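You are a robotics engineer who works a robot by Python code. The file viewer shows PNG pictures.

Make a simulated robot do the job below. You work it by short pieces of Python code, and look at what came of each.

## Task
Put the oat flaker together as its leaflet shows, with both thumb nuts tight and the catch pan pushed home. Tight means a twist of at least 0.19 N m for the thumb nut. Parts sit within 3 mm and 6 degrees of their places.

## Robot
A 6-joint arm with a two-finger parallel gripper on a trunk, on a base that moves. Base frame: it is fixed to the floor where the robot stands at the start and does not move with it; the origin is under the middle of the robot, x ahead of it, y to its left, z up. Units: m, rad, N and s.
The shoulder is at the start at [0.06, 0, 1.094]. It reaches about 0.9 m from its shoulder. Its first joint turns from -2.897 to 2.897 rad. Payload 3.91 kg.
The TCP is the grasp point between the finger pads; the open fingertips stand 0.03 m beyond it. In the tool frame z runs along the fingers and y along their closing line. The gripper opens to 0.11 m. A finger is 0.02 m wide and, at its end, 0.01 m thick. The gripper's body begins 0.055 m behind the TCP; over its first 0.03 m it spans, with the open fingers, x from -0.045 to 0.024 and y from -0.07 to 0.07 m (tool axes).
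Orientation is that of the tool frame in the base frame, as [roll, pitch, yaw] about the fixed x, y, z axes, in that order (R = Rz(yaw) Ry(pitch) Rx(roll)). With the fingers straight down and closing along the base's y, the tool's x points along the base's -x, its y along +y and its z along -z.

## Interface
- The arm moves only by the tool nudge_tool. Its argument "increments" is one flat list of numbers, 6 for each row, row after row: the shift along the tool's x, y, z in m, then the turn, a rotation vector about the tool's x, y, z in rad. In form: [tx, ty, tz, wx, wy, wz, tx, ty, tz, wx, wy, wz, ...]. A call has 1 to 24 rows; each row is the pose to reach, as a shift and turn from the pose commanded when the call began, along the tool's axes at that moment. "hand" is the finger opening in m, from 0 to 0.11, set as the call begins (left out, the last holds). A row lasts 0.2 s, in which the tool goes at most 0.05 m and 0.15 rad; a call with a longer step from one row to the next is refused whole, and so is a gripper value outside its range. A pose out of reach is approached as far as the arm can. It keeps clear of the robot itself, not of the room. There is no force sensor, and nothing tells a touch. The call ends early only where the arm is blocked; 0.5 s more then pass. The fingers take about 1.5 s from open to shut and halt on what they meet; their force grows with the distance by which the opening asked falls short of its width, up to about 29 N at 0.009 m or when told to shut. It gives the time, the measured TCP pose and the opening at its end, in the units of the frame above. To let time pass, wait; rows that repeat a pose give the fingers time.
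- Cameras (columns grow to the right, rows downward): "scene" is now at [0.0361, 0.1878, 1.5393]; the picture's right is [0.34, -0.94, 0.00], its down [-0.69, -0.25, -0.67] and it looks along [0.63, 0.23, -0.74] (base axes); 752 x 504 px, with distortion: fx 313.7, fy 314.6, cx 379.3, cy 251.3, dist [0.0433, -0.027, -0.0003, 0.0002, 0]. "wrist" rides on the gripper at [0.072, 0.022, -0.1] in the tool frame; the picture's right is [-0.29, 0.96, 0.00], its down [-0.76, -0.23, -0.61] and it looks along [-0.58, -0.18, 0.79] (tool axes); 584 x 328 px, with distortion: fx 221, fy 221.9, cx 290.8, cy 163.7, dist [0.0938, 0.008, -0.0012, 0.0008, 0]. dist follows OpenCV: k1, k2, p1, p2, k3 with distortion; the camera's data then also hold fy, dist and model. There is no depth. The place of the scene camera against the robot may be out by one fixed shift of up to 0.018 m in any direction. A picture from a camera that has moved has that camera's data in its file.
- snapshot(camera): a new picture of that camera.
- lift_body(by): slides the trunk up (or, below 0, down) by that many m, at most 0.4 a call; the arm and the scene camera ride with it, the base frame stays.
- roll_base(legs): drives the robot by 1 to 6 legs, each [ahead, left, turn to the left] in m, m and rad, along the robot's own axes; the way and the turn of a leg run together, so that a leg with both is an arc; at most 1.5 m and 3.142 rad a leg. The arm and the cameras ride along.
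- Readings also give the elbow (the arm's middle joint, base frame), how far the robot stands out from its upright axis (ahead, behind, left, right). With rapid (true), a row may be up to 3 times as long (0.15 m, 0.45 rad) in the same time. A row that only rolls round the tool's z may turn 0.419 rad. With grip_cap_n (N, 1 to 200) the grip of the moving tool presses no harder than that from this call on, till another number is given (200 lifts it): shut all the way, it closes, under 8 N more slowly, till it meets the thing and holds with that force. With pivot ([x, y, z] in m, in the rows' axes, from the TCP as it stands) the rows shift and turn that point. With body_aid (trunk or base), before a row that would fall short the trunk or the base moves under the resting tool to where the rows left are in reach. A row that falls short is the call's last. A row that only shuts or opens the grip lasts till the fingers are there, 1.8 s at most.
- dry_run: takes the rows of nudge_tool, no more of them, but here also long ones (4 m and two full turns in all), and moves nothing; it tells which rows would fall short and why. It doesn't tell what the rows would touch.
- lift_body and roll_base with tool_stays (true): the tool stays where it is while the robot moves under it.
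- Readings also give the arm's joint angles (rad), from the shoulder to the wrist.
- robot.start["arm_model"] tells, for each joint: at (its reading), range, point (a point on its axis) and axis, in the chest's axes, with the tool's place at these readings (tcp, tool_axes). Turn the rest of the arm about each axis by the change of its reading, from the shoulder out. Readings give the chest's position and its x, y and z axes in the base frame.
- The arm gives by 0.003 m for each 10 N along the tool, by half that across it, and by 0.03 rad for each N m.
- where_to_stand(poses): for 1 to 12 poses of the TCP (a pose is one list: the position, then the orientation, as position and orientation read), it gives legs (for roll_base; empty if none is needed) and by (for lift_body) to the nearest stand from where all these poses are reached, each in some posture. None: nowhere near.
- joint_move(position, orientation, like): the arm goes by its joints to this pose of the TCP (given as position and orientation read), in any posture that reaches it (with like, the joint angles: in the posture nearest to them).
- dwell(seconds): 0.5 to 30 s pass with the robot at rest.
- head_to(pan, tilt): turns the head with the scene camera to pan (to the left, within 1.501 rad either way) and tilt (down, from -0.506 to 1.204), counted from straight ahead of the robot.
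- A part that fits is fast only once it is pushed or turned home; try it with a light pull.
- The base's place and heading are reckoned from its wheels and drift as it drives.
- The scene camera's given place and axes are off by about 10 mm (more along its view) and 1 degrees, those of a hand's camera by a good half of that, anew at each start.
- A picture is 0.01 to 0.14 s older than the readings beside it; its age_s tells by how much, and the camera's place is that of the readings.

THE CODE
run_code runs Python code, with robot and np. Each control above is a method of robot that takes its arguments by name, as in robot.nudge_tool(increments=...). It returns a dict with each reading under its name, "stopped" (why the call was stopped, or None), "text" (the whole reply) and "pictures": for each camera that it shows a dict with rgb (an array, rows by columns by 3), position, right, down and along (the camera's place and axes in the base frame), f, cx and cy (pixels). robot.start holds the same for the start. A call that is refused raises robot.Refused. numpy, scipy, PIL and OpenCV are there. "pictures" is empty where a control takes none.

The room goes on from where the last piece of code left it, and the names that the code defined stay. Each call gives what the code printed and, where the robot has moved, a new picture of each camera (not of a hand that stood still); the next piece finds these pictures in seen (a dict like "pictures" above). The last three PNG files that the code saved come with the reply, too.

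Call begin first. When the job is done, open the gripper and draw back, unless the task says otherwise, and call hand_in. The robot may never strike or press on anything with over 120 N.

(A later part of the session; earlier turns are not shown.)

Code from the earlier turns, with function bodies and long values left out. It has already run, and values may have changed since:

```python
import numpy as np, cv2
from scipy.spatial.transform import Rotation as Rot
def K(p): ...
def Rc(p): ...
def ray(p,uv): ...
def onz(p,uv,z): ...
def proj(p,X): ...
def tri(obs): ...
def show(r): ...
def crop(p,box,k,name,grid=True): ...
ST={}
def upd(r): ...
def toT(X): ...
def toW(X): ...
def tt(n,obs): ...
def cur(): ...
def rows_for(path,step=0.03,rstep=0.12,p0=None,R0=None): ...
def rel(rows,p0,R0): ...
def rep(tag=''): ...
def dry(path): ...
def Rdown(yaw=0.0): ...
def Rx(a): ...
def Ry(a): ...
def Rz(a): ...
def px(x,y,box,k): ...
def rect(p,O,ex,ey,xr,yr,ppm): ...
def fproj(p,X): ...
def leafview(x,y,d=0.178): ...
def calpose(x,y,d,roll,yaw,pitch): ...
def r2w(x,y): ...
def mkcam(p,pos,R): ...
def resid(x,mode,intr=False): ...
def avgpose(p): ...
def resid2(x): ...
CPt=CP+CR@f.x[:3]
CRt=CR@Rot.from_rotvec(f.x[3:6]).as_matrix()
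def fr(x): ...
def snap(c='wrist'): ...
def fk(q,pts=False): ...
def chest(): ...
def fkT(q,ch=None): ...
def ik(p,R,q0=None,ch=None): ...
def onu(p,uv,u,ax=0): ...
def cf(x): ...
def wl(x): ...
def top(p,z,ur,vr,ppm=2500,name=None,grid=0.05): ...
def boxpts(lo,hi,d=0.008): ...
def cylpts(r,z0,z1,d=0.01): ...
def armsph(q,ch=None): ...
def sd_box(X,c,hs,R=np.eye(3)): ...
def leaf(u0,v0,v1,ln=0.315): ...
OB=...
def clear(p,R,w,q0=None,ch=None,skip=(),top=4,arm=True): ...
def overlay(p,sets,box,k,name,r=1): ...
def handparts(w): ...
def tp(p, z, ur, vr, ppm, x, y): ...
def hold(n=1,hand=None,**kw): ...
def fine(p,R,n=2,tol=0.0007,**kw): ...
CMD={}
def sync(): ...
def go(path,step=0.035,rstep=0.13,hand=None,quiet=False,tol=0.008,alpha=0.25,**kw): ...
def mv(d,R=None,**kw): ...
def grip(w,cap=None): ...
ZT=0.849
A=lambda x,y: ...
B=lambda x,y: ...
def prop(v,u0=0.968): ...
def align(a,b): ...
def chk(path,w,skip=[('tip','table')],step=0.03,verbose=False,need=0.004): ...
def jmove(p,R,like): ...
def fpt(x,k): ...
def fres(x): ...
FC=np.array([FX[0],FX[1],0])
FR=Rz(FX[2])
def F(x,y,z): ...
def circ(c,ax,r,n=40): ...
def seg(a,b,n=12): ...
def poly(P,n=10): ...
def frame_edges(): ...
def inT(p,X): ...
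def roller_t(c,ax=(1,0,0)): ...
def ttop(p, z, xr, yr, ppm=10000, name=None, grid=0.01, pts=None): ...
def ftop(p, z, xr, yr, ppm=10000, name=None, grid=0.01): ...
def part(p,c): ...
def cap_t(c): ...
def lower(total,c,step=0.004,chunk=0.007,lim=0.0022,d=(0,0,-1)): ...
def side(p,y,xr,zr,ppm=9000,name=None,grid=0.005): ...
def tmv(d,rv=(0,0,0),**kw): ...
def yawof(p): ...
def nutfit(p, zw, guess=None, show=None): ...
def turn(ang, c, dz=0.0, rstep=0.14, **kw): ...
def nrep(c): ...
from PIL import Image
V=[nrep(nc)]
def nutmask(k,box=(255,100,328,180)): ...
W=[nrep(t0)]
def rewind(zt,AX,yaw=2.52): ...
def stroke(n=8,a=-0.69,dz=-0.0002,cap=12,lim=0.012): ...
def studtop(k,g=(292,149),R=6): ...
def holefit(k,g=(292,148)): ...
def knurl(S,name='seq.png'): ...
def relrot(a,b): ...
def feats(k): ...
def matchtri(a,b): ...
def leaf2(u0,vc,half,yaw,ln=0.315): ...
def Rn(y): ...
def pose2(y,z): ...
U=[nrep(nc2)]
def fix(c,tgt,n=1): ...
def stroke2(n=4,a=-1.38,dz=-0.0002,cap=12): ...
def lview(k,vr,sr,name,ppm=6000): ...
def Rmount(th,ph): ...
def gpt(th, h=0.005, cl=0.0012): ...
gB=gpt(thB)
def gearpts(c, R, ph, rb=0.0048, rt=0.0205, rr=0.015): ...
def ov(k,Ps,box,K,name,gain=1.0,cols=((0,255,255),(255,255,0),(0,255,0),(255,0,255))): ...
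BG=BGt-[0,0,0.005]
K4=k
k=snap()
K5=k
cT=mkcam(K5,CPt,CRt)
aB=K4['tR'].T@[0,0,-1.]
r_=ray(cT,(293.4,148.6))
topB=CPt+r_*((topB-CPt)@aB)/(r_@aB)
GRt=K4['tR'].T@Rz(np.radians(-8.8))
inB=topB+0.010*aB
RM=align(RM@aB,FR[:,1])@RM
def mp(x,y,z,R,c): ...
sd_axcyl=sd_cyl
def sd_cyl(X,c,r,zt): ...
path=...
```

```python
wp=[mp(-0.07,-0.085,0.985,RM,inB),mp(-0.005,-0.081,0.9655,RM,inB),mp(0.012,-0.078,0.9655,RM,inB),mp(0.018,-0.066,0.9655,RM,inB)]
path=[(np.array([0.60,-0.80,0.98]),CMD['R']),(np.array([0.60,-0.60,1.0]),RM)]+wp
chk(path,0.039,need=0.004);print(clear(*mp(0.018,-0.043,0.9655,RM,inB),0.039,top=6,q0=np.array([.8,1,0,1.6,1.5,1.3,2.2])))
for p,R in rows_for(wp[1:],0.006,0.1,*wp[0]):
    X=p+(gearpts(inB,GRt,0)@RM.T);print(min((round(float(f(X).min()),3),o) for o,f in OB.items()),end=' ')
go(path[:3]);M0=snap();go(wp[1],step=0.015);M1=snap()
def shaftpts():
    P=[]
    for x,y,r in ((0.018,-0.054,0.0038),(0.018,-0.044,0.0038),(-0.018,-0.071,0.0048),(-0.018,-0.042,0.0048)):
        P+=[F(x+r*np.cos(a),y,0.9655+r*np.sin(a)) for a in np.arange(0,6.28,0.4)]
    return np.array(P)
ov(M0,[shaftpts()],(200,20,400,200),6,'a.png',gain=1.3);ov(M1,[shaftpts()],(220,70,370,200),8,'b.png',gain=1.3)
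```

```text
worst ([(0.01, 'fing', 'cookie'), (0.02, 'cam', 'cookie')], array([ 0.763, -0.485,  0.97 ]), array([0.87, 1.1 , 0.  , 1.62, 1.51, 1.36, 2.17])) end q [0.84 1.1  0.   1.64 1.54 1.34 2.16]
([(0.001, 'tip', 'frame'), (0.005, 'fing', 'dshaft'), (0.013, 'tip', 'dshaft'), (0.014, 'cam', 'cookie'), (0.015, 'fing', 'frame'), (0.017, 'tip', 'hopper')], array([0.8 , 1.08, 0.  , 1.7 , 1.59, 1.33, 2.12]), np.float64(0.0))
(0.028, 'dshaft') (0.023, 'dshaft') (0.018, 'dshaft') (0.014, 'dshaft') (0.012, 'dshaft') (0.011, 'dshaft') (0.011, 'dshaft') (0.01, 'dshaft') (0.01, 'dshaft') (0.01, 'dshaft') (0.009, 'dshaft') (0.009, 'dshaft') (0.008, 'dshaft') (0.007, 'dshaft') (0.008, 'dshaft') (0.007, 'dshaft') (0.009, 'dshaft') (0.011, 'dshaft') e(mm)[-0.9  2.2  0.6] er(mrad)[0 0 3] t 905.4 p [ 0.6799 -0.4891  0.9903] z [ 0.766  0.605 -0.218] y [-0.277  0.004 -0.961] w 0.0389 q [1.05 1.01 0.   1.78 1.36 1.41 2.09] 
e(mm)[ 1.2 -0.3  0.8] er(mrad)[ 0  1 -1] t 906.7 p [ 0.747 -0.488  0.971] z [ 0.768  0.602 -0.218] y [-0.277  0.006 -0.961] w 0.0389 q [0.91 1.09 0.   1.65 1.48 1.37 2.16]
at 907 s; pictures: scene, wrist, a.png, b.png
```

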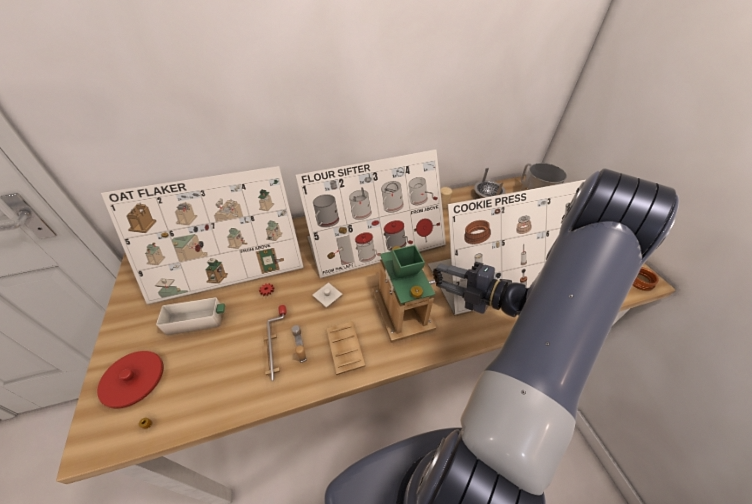

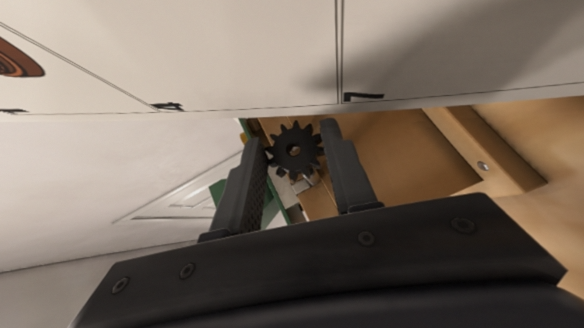

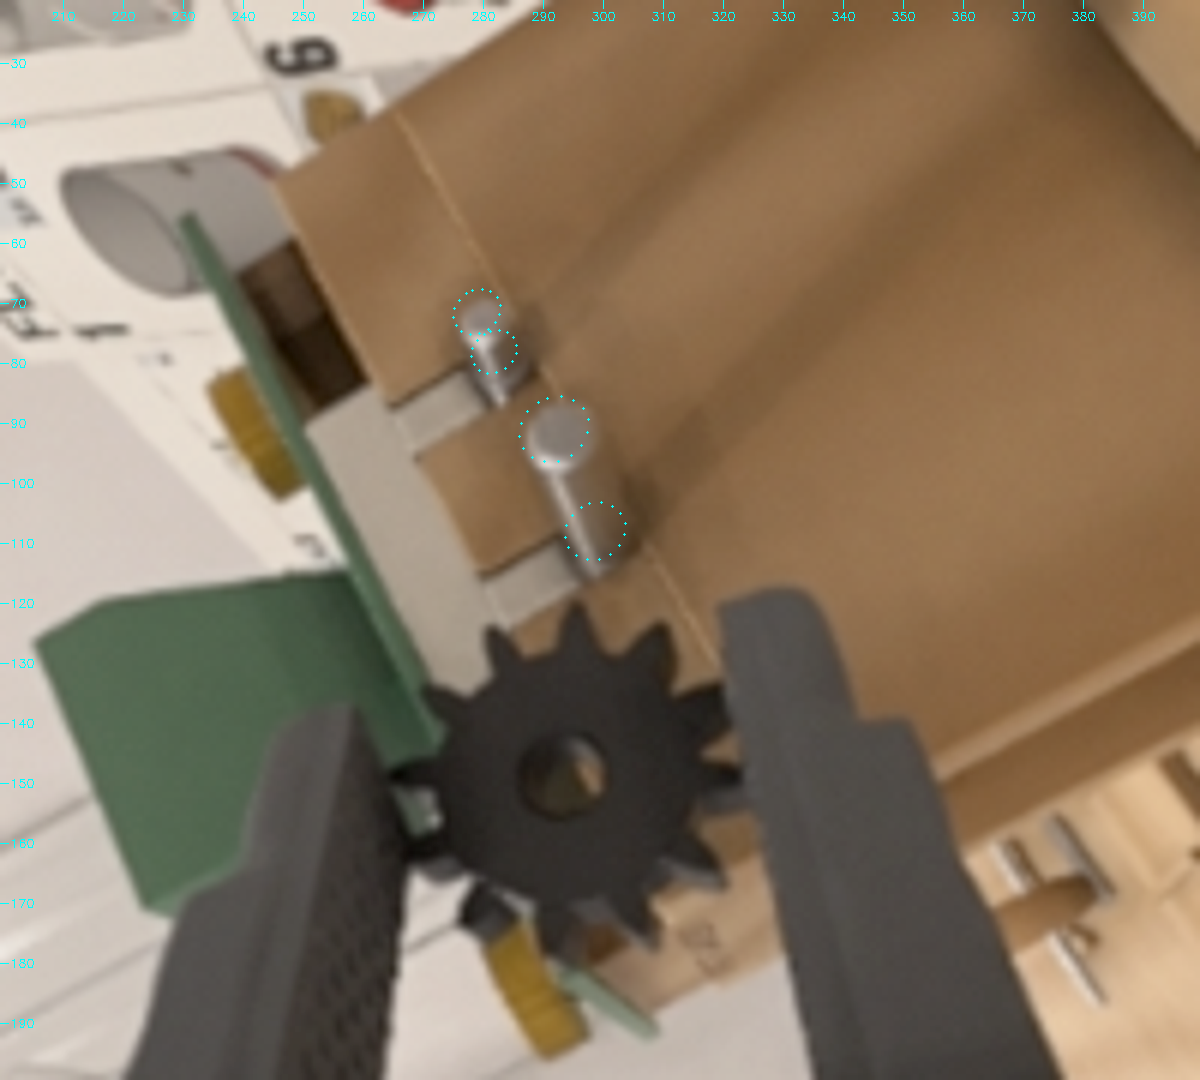

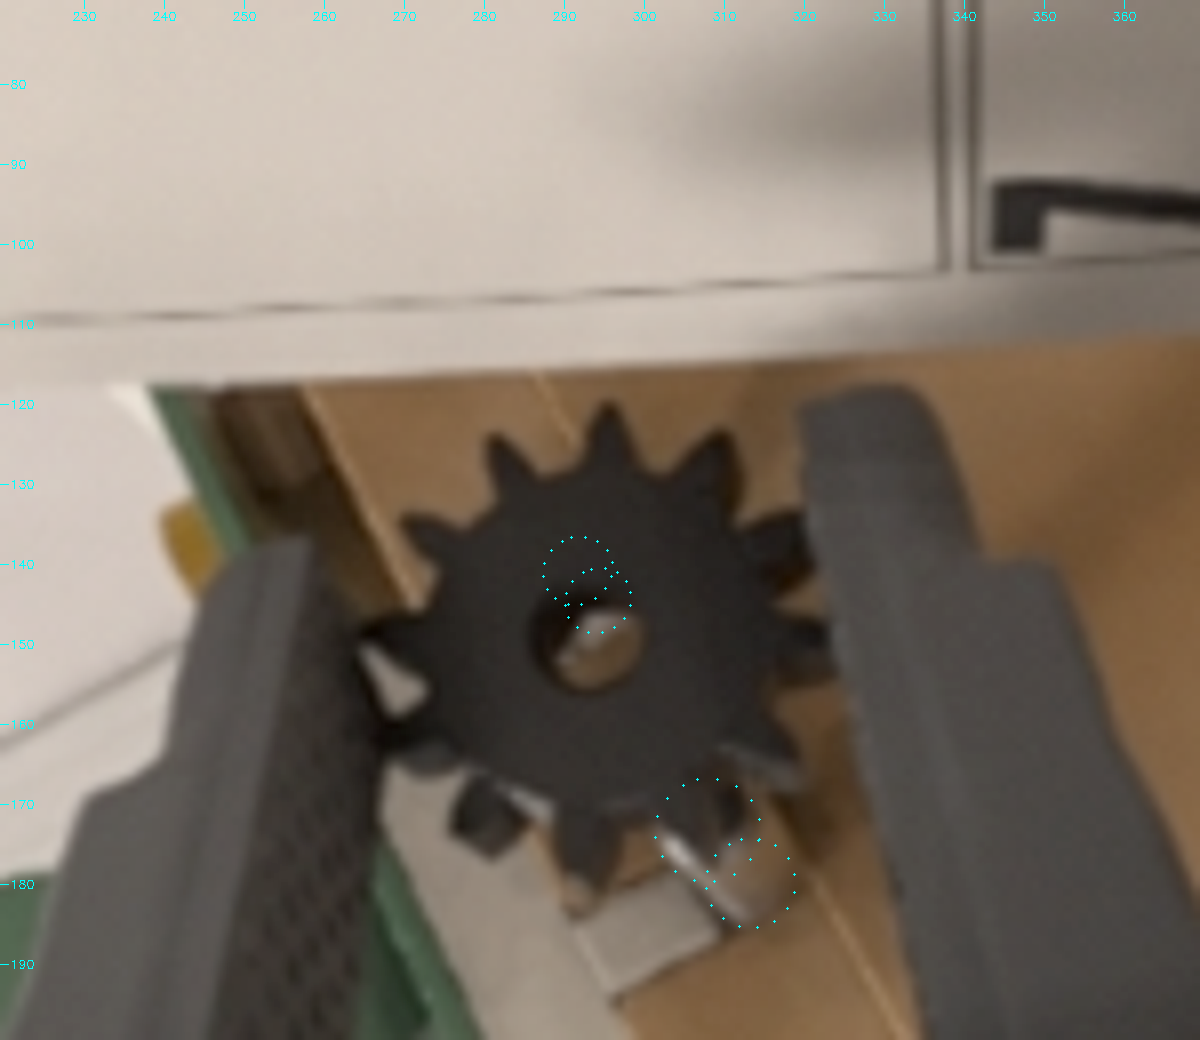

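```python
go(mp(-0.035,-0.083,0.9655,RM,inB),step=0.015,alpha=0);M2=snap()
go(mp(-0.012,-0.083,0.992,RM,inB),step=0.015,alpha=0);M3=snap()
edge=np.array([[0.705+s*0.5-0.0035,-0.51,ZT+s*0.866+0.002] for s in np.arange(0.05,0.25,0.004)])
for i,k in enumerate((M2,M3)):
    uv=fproj(k,F(0.0,-0.055,0.9655))[0].astype(int);ov(k,[shaftpts(),edge],(uv[0]-50,uv[1]-45,uv[0]+50,uv[1]+35),11,'v%d.png'%i,gain=1.3)
ov(M1,[shaftpts(),edge],(100,40,500,200),3,'v2.png')
```

```text
e(mm)[-0.1 -0.1  1.7] er(mrad)[ 0  1 -3] t 907.8 p [ 0.7157 -0.4897  0.9719] z [ 0.769  0.6   -0.218] y [-0.277  0.006 -0.961] w 0.0389 q [0.97 1.08 0.   1.7  1.43 1.39 2.11] 
e(mm)[ 0.3 -1.2 -0.4] er(mrad)[ 0  1 -3] t 909.5 p [ 0.7391 -0.4908  0.9963] z [ 0.769  0.6   -0.218] y [-0.277  0.006 -0.961] w 0.0389 q [0.92 1.02 0.   1.68 1.46 1.38 2.2 ]
at 909 s; pictures: scene, wrist, v0.png, v1.png, v2.png
```

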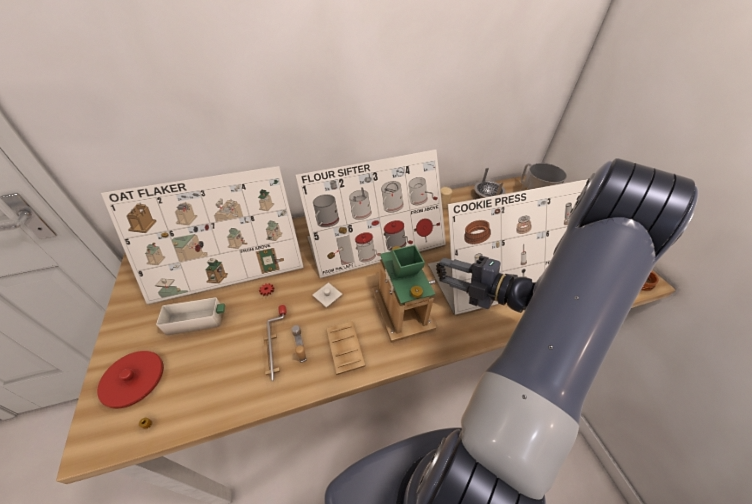

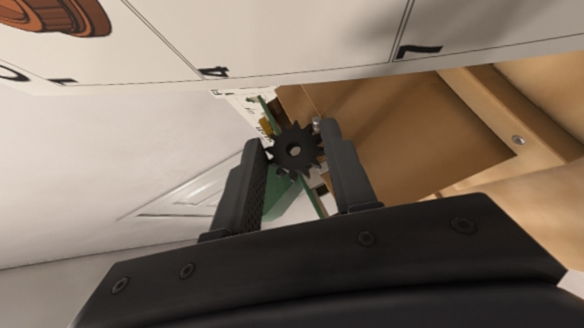

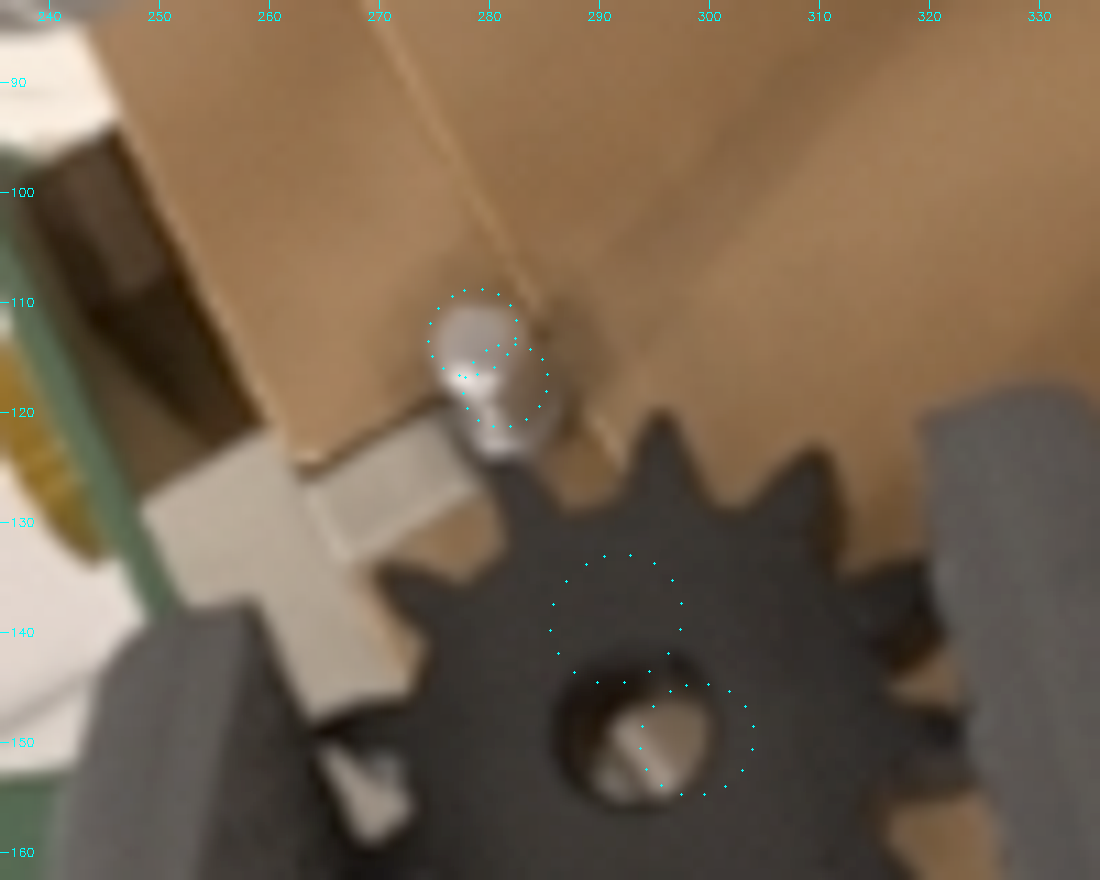

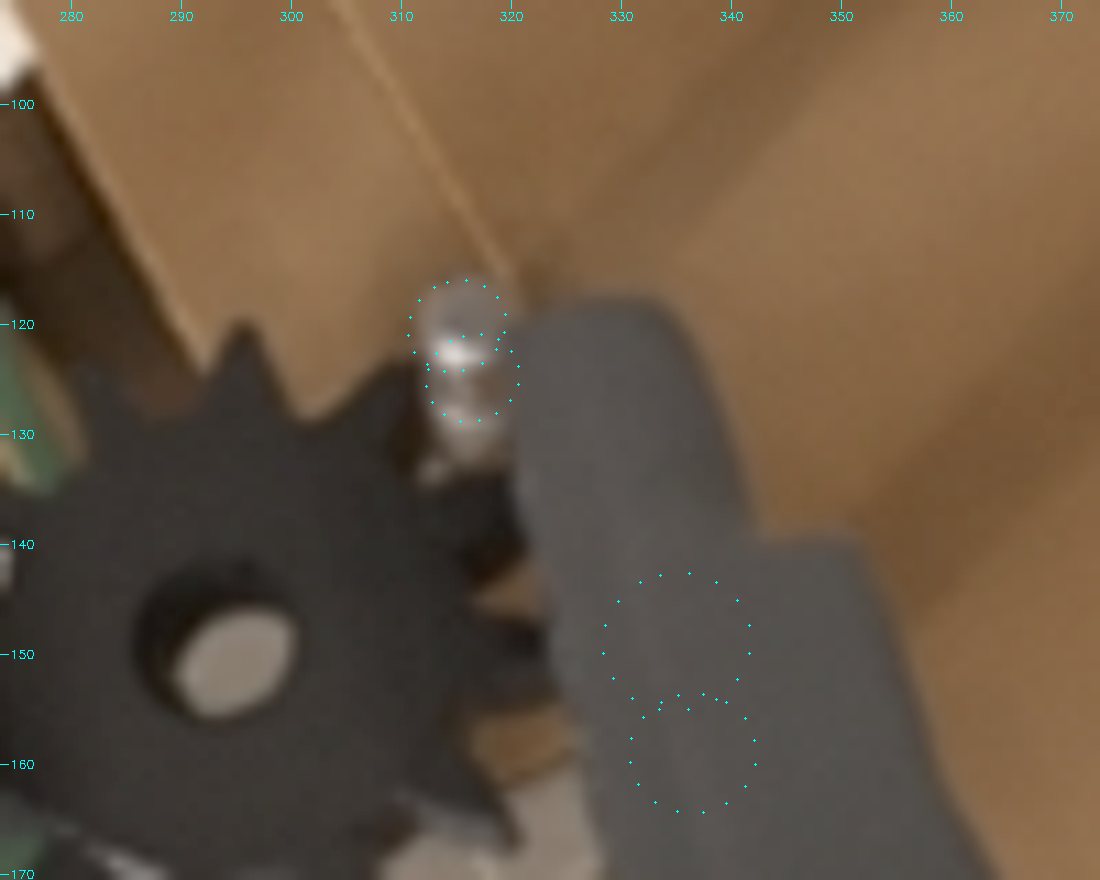

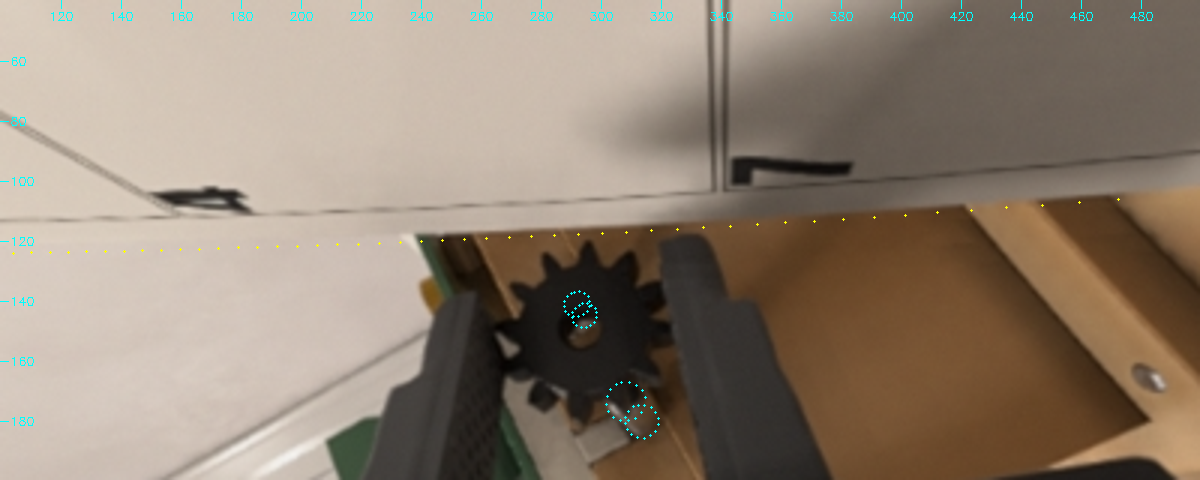

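```python
def ony(k,uv,y):
    d=FR.T@ray(k,uv);o=FR.T@(k['position']-FC);return o+d*(y-o[1])/d[1]
obs=[(M0,(279.7,72.6)),(M2,(279.3,113.7)),(M3,(316.1,120.0))]
for k,uv in obs: print((ony(k,uv,-0.054)*1000).round(1))
X,r=tri(obs);print(FR.T@(X-FC)*1000,r)
print((ony(M0,(293,91.7),-0.071)*1000).round(1))
ims=[ftop(k,0.9655,(-0.03,0.03),(-0.08,-0.035),9000,None,0.005) for k in (W[3],U[1],V[0])]
Image.fromarray(np.hstack(ims)).save('a.png')
```

```text
[ 16.5 -54.  965.4]
[ 16.6 -54.  965.2]
[ 17.6 -54.  964.7]
[ 18.0284 -52.1862 965.0107] [array([ 0.2, -0.2]), array([ 0.1, -0.4]), array([-0.4,  0.7])]
[-19.2 -71.  964.9]
at 909 s; pictures: a.png
```

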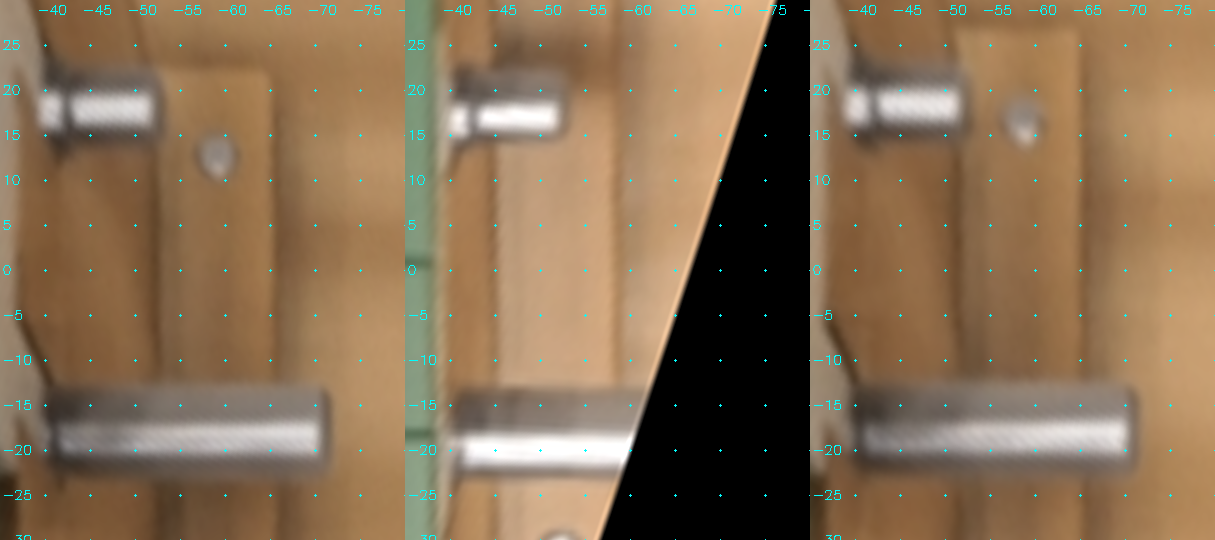

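```python
path=[mp(-0.005,-0.081,0.9655,RM,inB),mp(0.012,-0.078,0.9655,RM,inB),mp(0.0178,-0.066,0.9651,RM,inB)];go(path,step=0.01,alpha=0)
def prep(c):
    k=snap();lag=FR.T@(k['tp']-CMD['p']);er=Rot.from_matrix(k['tR']@CMD['R'].T).as_rotvec()
    print('part',(part(k,c)*1000).round(1),'lag',(lag*1000).round(1),'er',(er*1000).round(1),'w',ST['w']);k['lag']=lag;k['er']=er;return k
d=fix(inB,F(0.0178,-0.061,0.9651));mv(d,quiet=True,step=0.005);k=prep(inB)
d=fix(inB,F(0.0178,-0.057,0.9651));mv(d,quiet=True,step=0.005);k=prep(inB)
def cir(c,R,r,st=0.35): return c+np.array([[r*np.cos(a),r*np.sin(a)] for a in np.arange(0,6.28,st)])@R[:,:2].T
Rxz=FR[:,[0,2,1]]
ov(k,[cir(F(0.0178,-0.0525,0.9651),Rxz,0.0038),cir(inT(k,inB),Rxz,0.0048),cir(inT(k,topB),Rxz,0.0048)],(275,130,315,170),20,'a.png',gain=1.8)
```

```text
e(mm)[ 0.3 -0.4 -1. ] er(mrad)[ 0  1 -3] t 911.4 p [ 0.769  -0.4732  0.9688] z [ 0.769  0.6   -0.218] y [-0.277  0.006 -0.961] w 0.0389 q [0.84 1.1  0.   1.63 1.54 1.34 2.17] 
part [ 19.2 -61.8 965.2] lag [ 0.9 -1.9 -1. ] er [ 0.4  1.  -2.7] w 0.0389
part [ 17.6 -56.  965.2] lag [ 0.7 -0.9 -1. ] er [ 0.5  1.2 -2.7] w 0.0389
at 913 s; pictures: scene, wrist, a.png
```

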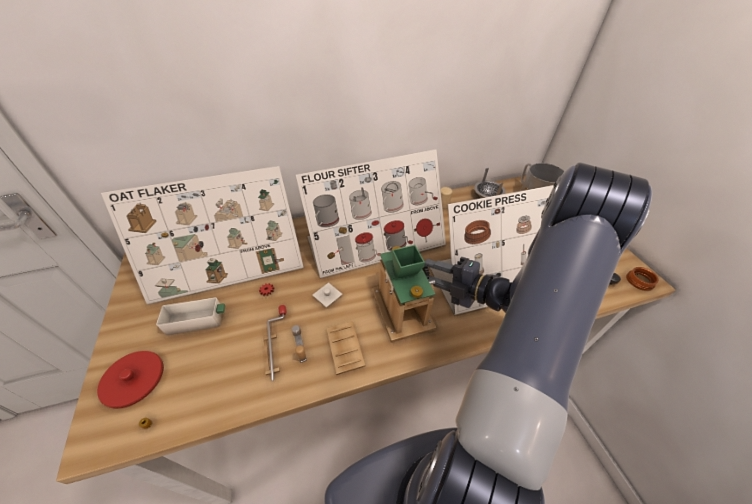

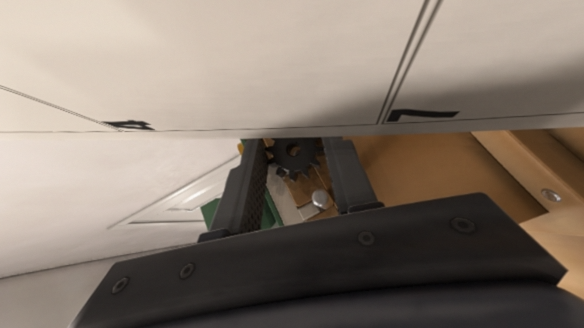

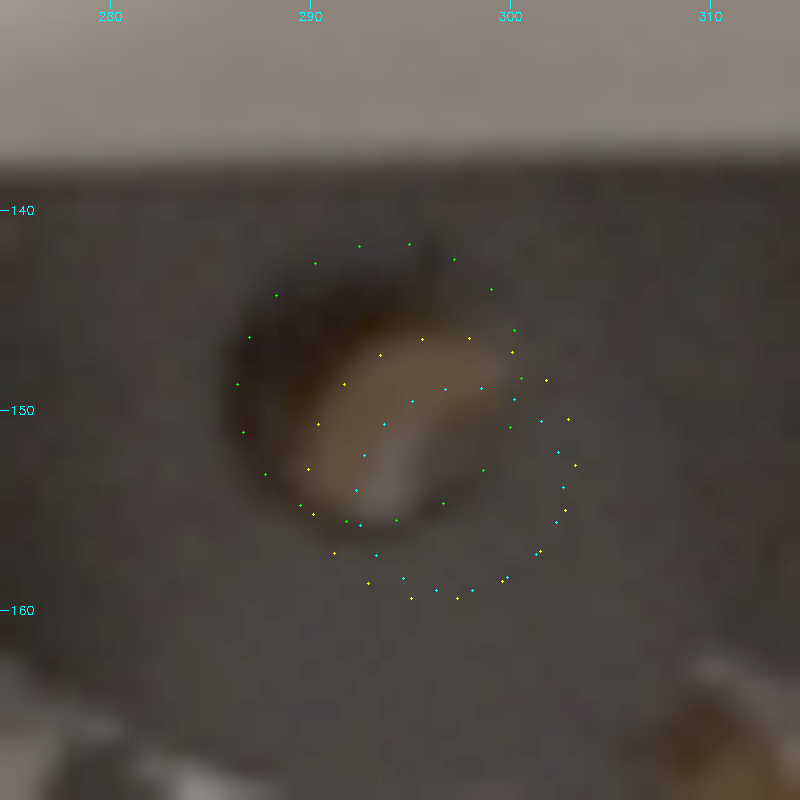

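```python
mv([-0.0002,0,-0.0004],quiet=True)
def push(total,c,d=None,chunk=0.002,lim=0.002,step=0.002):
    d=FR[:,1] if d is None else np.array(d,float);k=snap();l0=(k['tp']-CMD['p'])@d;done=0;S=[]
    while done<total-1e-6:
        s_=min(chunk,total-done);mv(d*s_,step=step,quiet=True);done+=s_;k=prep(c);S.append(k)
        if l0-(k['tp']-CMD['p'])@d>lim: print('held up');break
    return S
S=push(0.018,inB,lim=0.002)
Image.fromarray(np.hstack([ov(s,[],(275,130,315,170),8,None,gain=1.8) for s in S[-4:]])).save('a.png')
```

```text
part [ 16.1 -54.  964.7] lag [-0.6 -0.9 -1. ] er [ 0.5  1.4 -2. ] w 0.0389
part [ 17.3 -52.3 965.7] lag [ 0.6 -1.2  0. ] er [-0.5  1.2 -2.9] w 0.0389
part [ 17.3 -49.8 964.1] lag [ 0.6 -0.7 -1.6] er [ 0.4  1.7 -2.2] w 0.0389
part [ 17.2 -49.2 965.4] lag [ 0.5 -2.1 -0.3] er [-0.   2.  -2.7] w 0.0389
part [ 16.6 -47.3 965.2] lag [-0.1 -2.1 -0.5] er [-1.6  2.1 -3.4] w 0.0389
part [ 16.9 -45.  965.1] lag [ 0.2 -1.9 -0.6] er [-0.9  3.5 -2.4] w 0.0389
part [ 16.6 -42.7 964.6] lag [-0.1 -1.5 -1.1] er [-0.3  3.4 -3.3] w 0.0389
part [ 17.7 -42.2 964.9] lag [ 1.  -3.1 -0.7] er [-1.4  2.3 -3. ] w 0.0389
held up
at 918 s; pictures: scene, wrist, a.png
```

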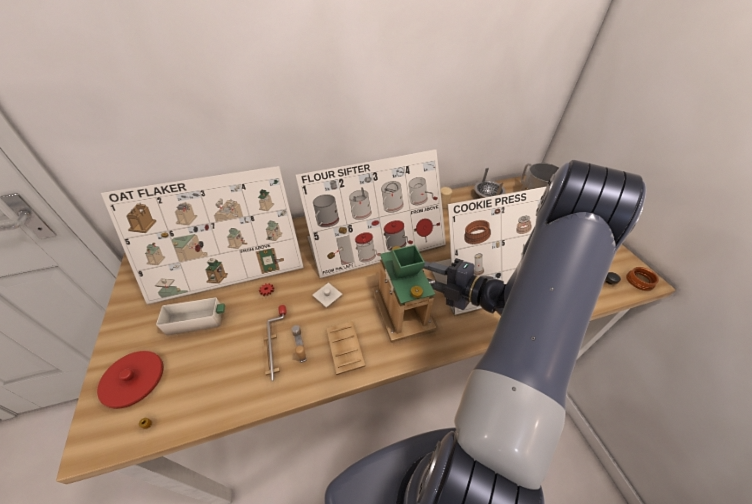

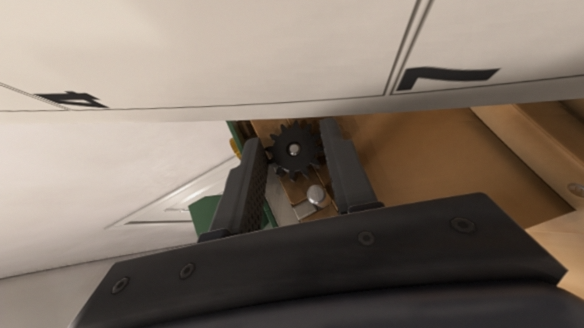

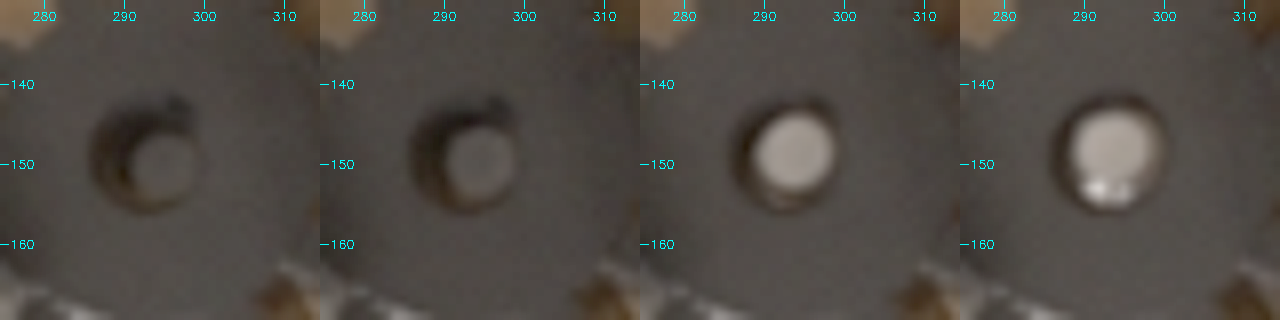

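```python
S=[]
for dy in (0.0015,0.001,-0.003,-0.002,-0.0015,-0.001):
    mv(FR[:,1]*dy,quiet=True);S.append(prep(inB))
Image.fromarray(np.hstack([ov(s,[],(275,130,315,170),6,None,gain=1.8) for s in S])).save('a.png')
```

```text
part [ 17.6 -42.  964.8] lag [ 0.8 -4.3 -0.9] er [-2.4  2.  -7.8] w 0.0389
part [ 17.6 -42.  964.8] lag [ 0.8 -5.3 -0.8] er [-2.5  1.9 -8. ] w 0.0389
part [ 17.3 -41.8 964.6] lag [ 0.6 -2.1 -1. ] er [-1.9  3.1 -4.1] w 0.0389
part [ 17.3 -42.6 965. ] lag [ 0.6 -1.  -0.7] er [ 1.7  1.5 -2.3] w 0.0389
part [ 17.5 -42.9 964.7] lag [ 0.8  0.2 -1.1] er [ 1.4  2.7 -0.8] w 0.0389
part [ 16.8 -44.1 964.5] lag [ 0.2 -0.  -1.2] er [1.6 0.7 0.5] w 0.0389
at 920 s; pictures: scene, wrist, a.png
```

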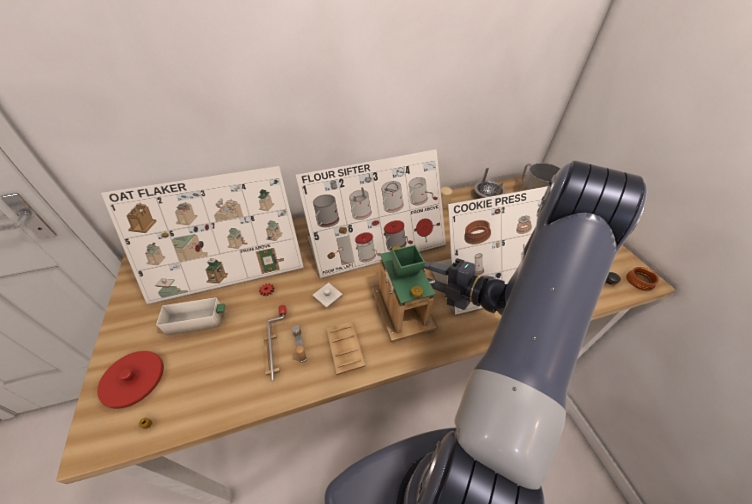

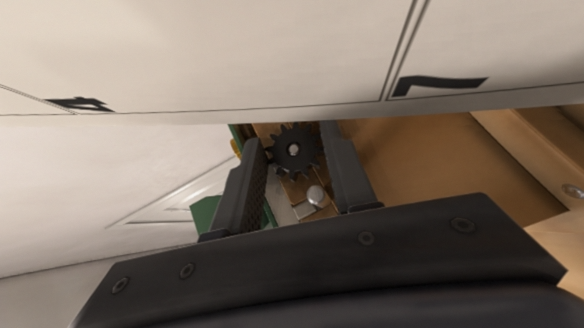

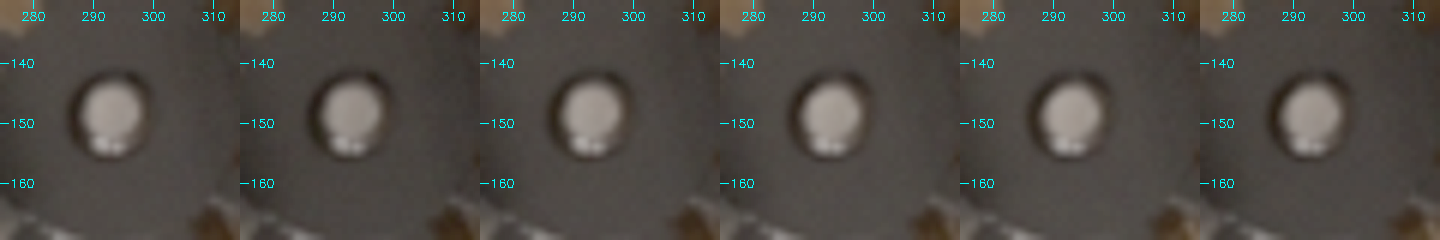

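```python
S=[]
for dy in (-0.0012,-0.0012):
    mv(FR[:,1]*dy,quiet=True);S.append(prep(inB))
Image.fromarray(np.hstack([ov(s,[],(275,130,315,170),10,None,gain=1.8) for s in S])).save('a.png')
```

```text
part [ 16.8 -44.  964.6] lag [ 0.3  1.2 -1.2] er [1.3 0.4 1.5] w 0.0389
part [ 16.8 -44.  964.6] lag [ 0.3  2.4 -1.1] er [1.5 0.5 1.6] w 0.0389
at 921 s; pictures: scene, wrist, a.png
```

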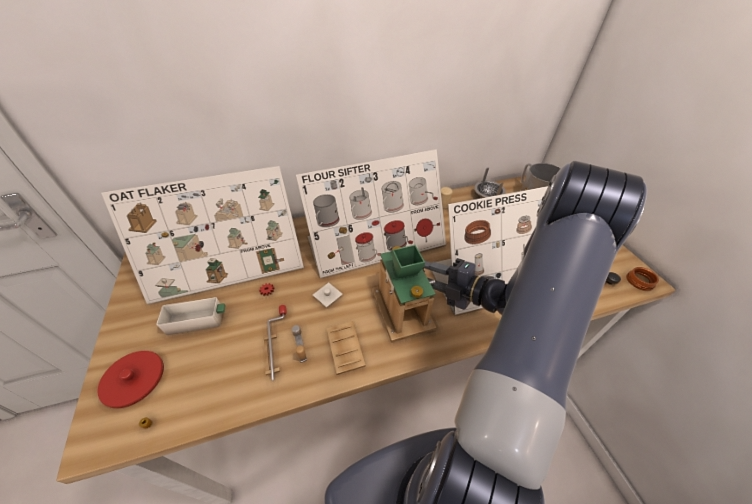

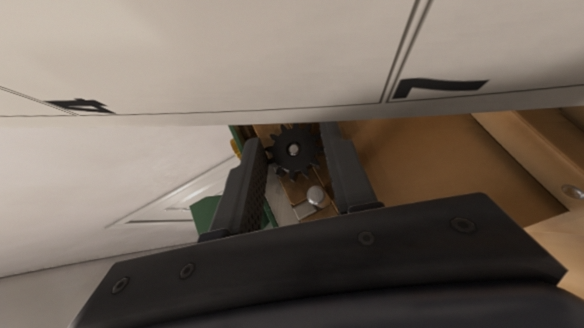

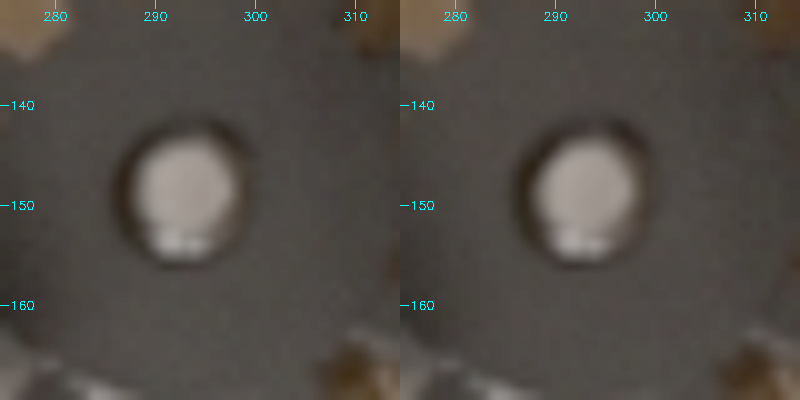

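```python
mv(FR[:,1]*0.0045,quiet=True,step=0.002);k=prep(inB)
grip(0.05);k=prep(inB);Kb=k
p0=CMD['p'];path=[(p0-FR[:,1]*0.008,RM),(p0-FR[:,1]*0.008-RM[:,2]*0.03,RM),(p0-FR[:,1]*0.008-RM[:,2]*0.08,RM)]
chk(path,0.05,skip=[('tip','frame')],need=0.004,step=0.008);go(path[:2],step=0.01);Kb2=snap();go(path[2:]);Kb3=snap()
phB=None
for i,k in enumerate((Kb2,Kb3)):
    uv=fproj(k,F(0.0,-0.055,0.9655))[0].astype(int);ov(k,[gearpts(F(0.0175,-0.053,0.965),Rxz,np.radians(-1)),cir(F(-0.018,-0.071,0.965),Rxz,0.0048)],(uv[0]-55,uv[1]-55,uv[0]+55,uv[1]+35),10,'v%d.png'%i,gain=1.5)
```

```text
part [ 16.4 -44.6 965.3] lag [-0.3 -2.6 -0.5] er [-0.3  0.5 -2.1] w 0.0389
grip 0.0499 None
part [ 17.5 -43.3 965.4] lag [ 0.8 -1.3 -0.3] er [ 0.3  4.1 -2.7] w 0.0499
worst ([(0.011, 'fing', 'dshaft'), (0.016, 'cam', 'cookie')], array([ 0.768, -0.457,  0.97 ]), array([0.82, 1.09, 0.  , 1.68, 1.57, 1.34, 2.13])) end q [1.01 1.04 0.   1.7  1.38 1.41 2.15]
e(mm)[-0.1 -0.9 -1.3] er(mrad)[ 0  4 -4] t 924.1 p [ 0.7444 -0.4758  0.9756] z [ 0.769  0.6   -0.221] y [-0.281  0.006 -0.96 ] w 0.0499 q [0.89 1.07 0.   1.69 1.5  1.36 2.14] 
e(mm)[ 0.3 -0.5 -0.4] er(mrad)[ 0  4 -4] t 925.0 p [ 0.7065 -0.5055  0.9874] z [ 0.769  0.6   -0.221] y [-0.281  0.006 -0.96 ] w 0.0499 q [1.01 1.04 0.   1.7  1.38 1.41 2.16]
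at 925 s; pictures: scene, wrist, v0.png, v1.png
```

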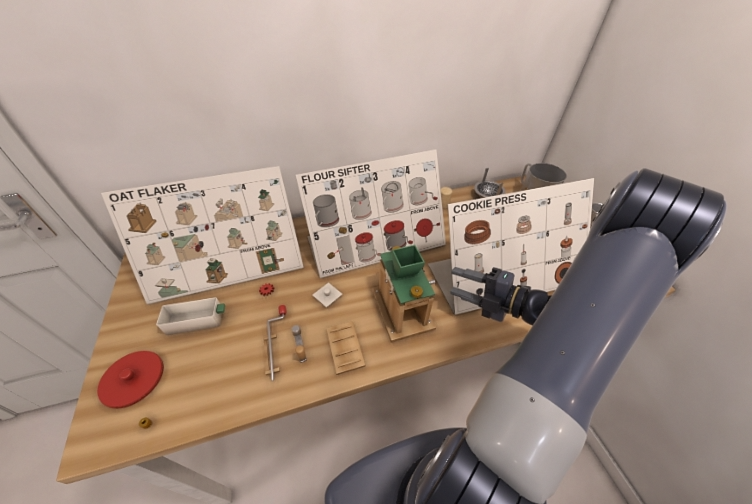

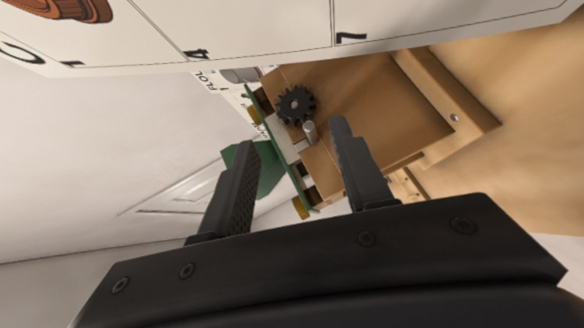

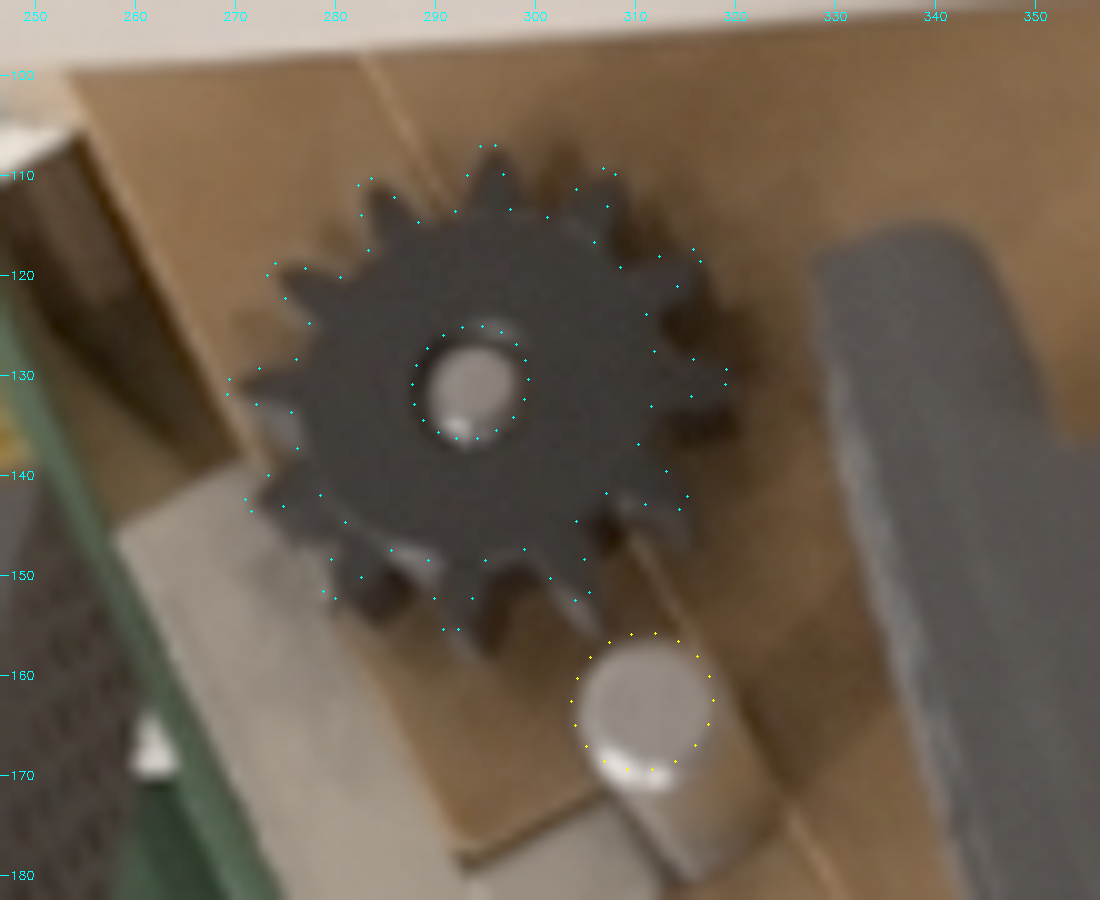

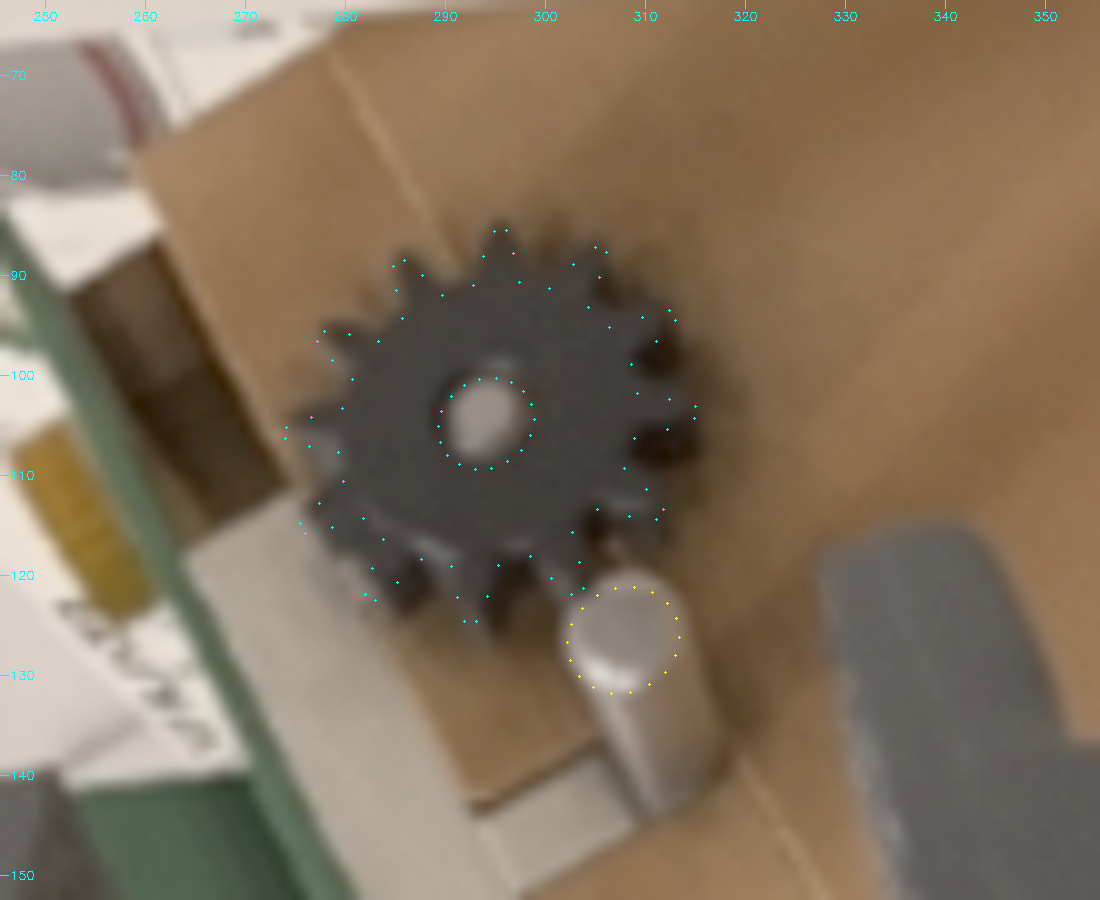

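```python
OB['bgear']=lambda X:sd_axcyl(X,F(0.0175,-0.048,0.965),FR[:,1],0.0205,0.005)
Ra=Rdown(-1.57)
path=[(np.array([0.66,-0.52,1.06]),RM),(np.array([0.66,-0.42,1.14]),Rdown(-1.9)@Ry(0.4)),(np.array([0.78,-0.16,1.10]),Ra),(np.array([0.85,-0.11,1.0]),Ra)]
chk(path,0.1,need=0.02);go(path,hand=0.1);T1=snap()
path=[(np.array([0.85,0.08,1.0]),Ra)];chk(path,0.1,need=0.02);go(path);T2=snap()
path=[(np.array([0.86,0.02,1.02]),Rdown(0))];chk(path,0.1,need=0.02);go(path);T3=snap()
for i,k in enumerate((T1,T2,T3)): top(k,ZT+0.01,(0.66,1.02),(-0.26,0.28),2400,'v%d.png'%i)
```

```text
worst ([(0.035, 'tip', 'hopper'), (0.058, 'fing', 'hopper')], array([ 0.696, -0.342,  1.128]), array([0.31, 0.29, 0.  , 1.74, 0.31, 1.14, 1.36])) end q [-0.33  0.89  0.    1.18 -0.    1.06  1.9 ]
e(mm)[ 0.7 -0.2 -0.6] er(mrad)[-1  1  0] t 933.8 p [ 0.8507 -0.1102  0.9994] z [-0.001 -0.001 -1.   ] y [ 1.     0.001 -0.001] w 0.0999 q [-0.33  0.89  0.    1.18 -0.    1.06  1.9 ] 
worst ([(0.071, 'tip', 'crank'), (0.095, 'fing', 'crank')], array([ 0.85 , -0.083,  1.   ]), array([-0.37,  0.91,  0.  ,  1.14,  0.  ,  1.09,  1.94])) end q [-0.61  1.13  0.    0.72  0.    1.29  2.18]
e(mm)[-0.7  0.3  1.1] er(mrad)[-5  1  1] t 935.5 p [0.8493 0.0803 1.0011] z [-0.001 -0.005 -1.   ] y [ 1.     0.002 -0.001] w 0.0999 q [-0.62  1.12  0.    0.72 -0.    1.3   2.19] 
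worst ([(0.114, 'tip', 'crank'), (0.131, 'fing', 'crank')], array([0.858, 0.031, 1.016]), array([-0.54,  1.04,  0.  ,  0.84,  0.  ,  1.26,  0.83])) end q [-0.52  1.03  0.    0.86  0.    1.26  0.52]
e(mm)[-0.3  0.7 -0.9] er(mrad)[2 1 3] t 938.6 p [0.8597 0.0207 1.0191] z [-0.001  0.002 -1.   ] y [-0.003  1.     0.002] w 0.0999 q [-0.52  1.03  0.    0.86  0.    1.26  0.52]
at 939 s; pictures: scene, wrist, v0.png, v1.png, v2.png
```

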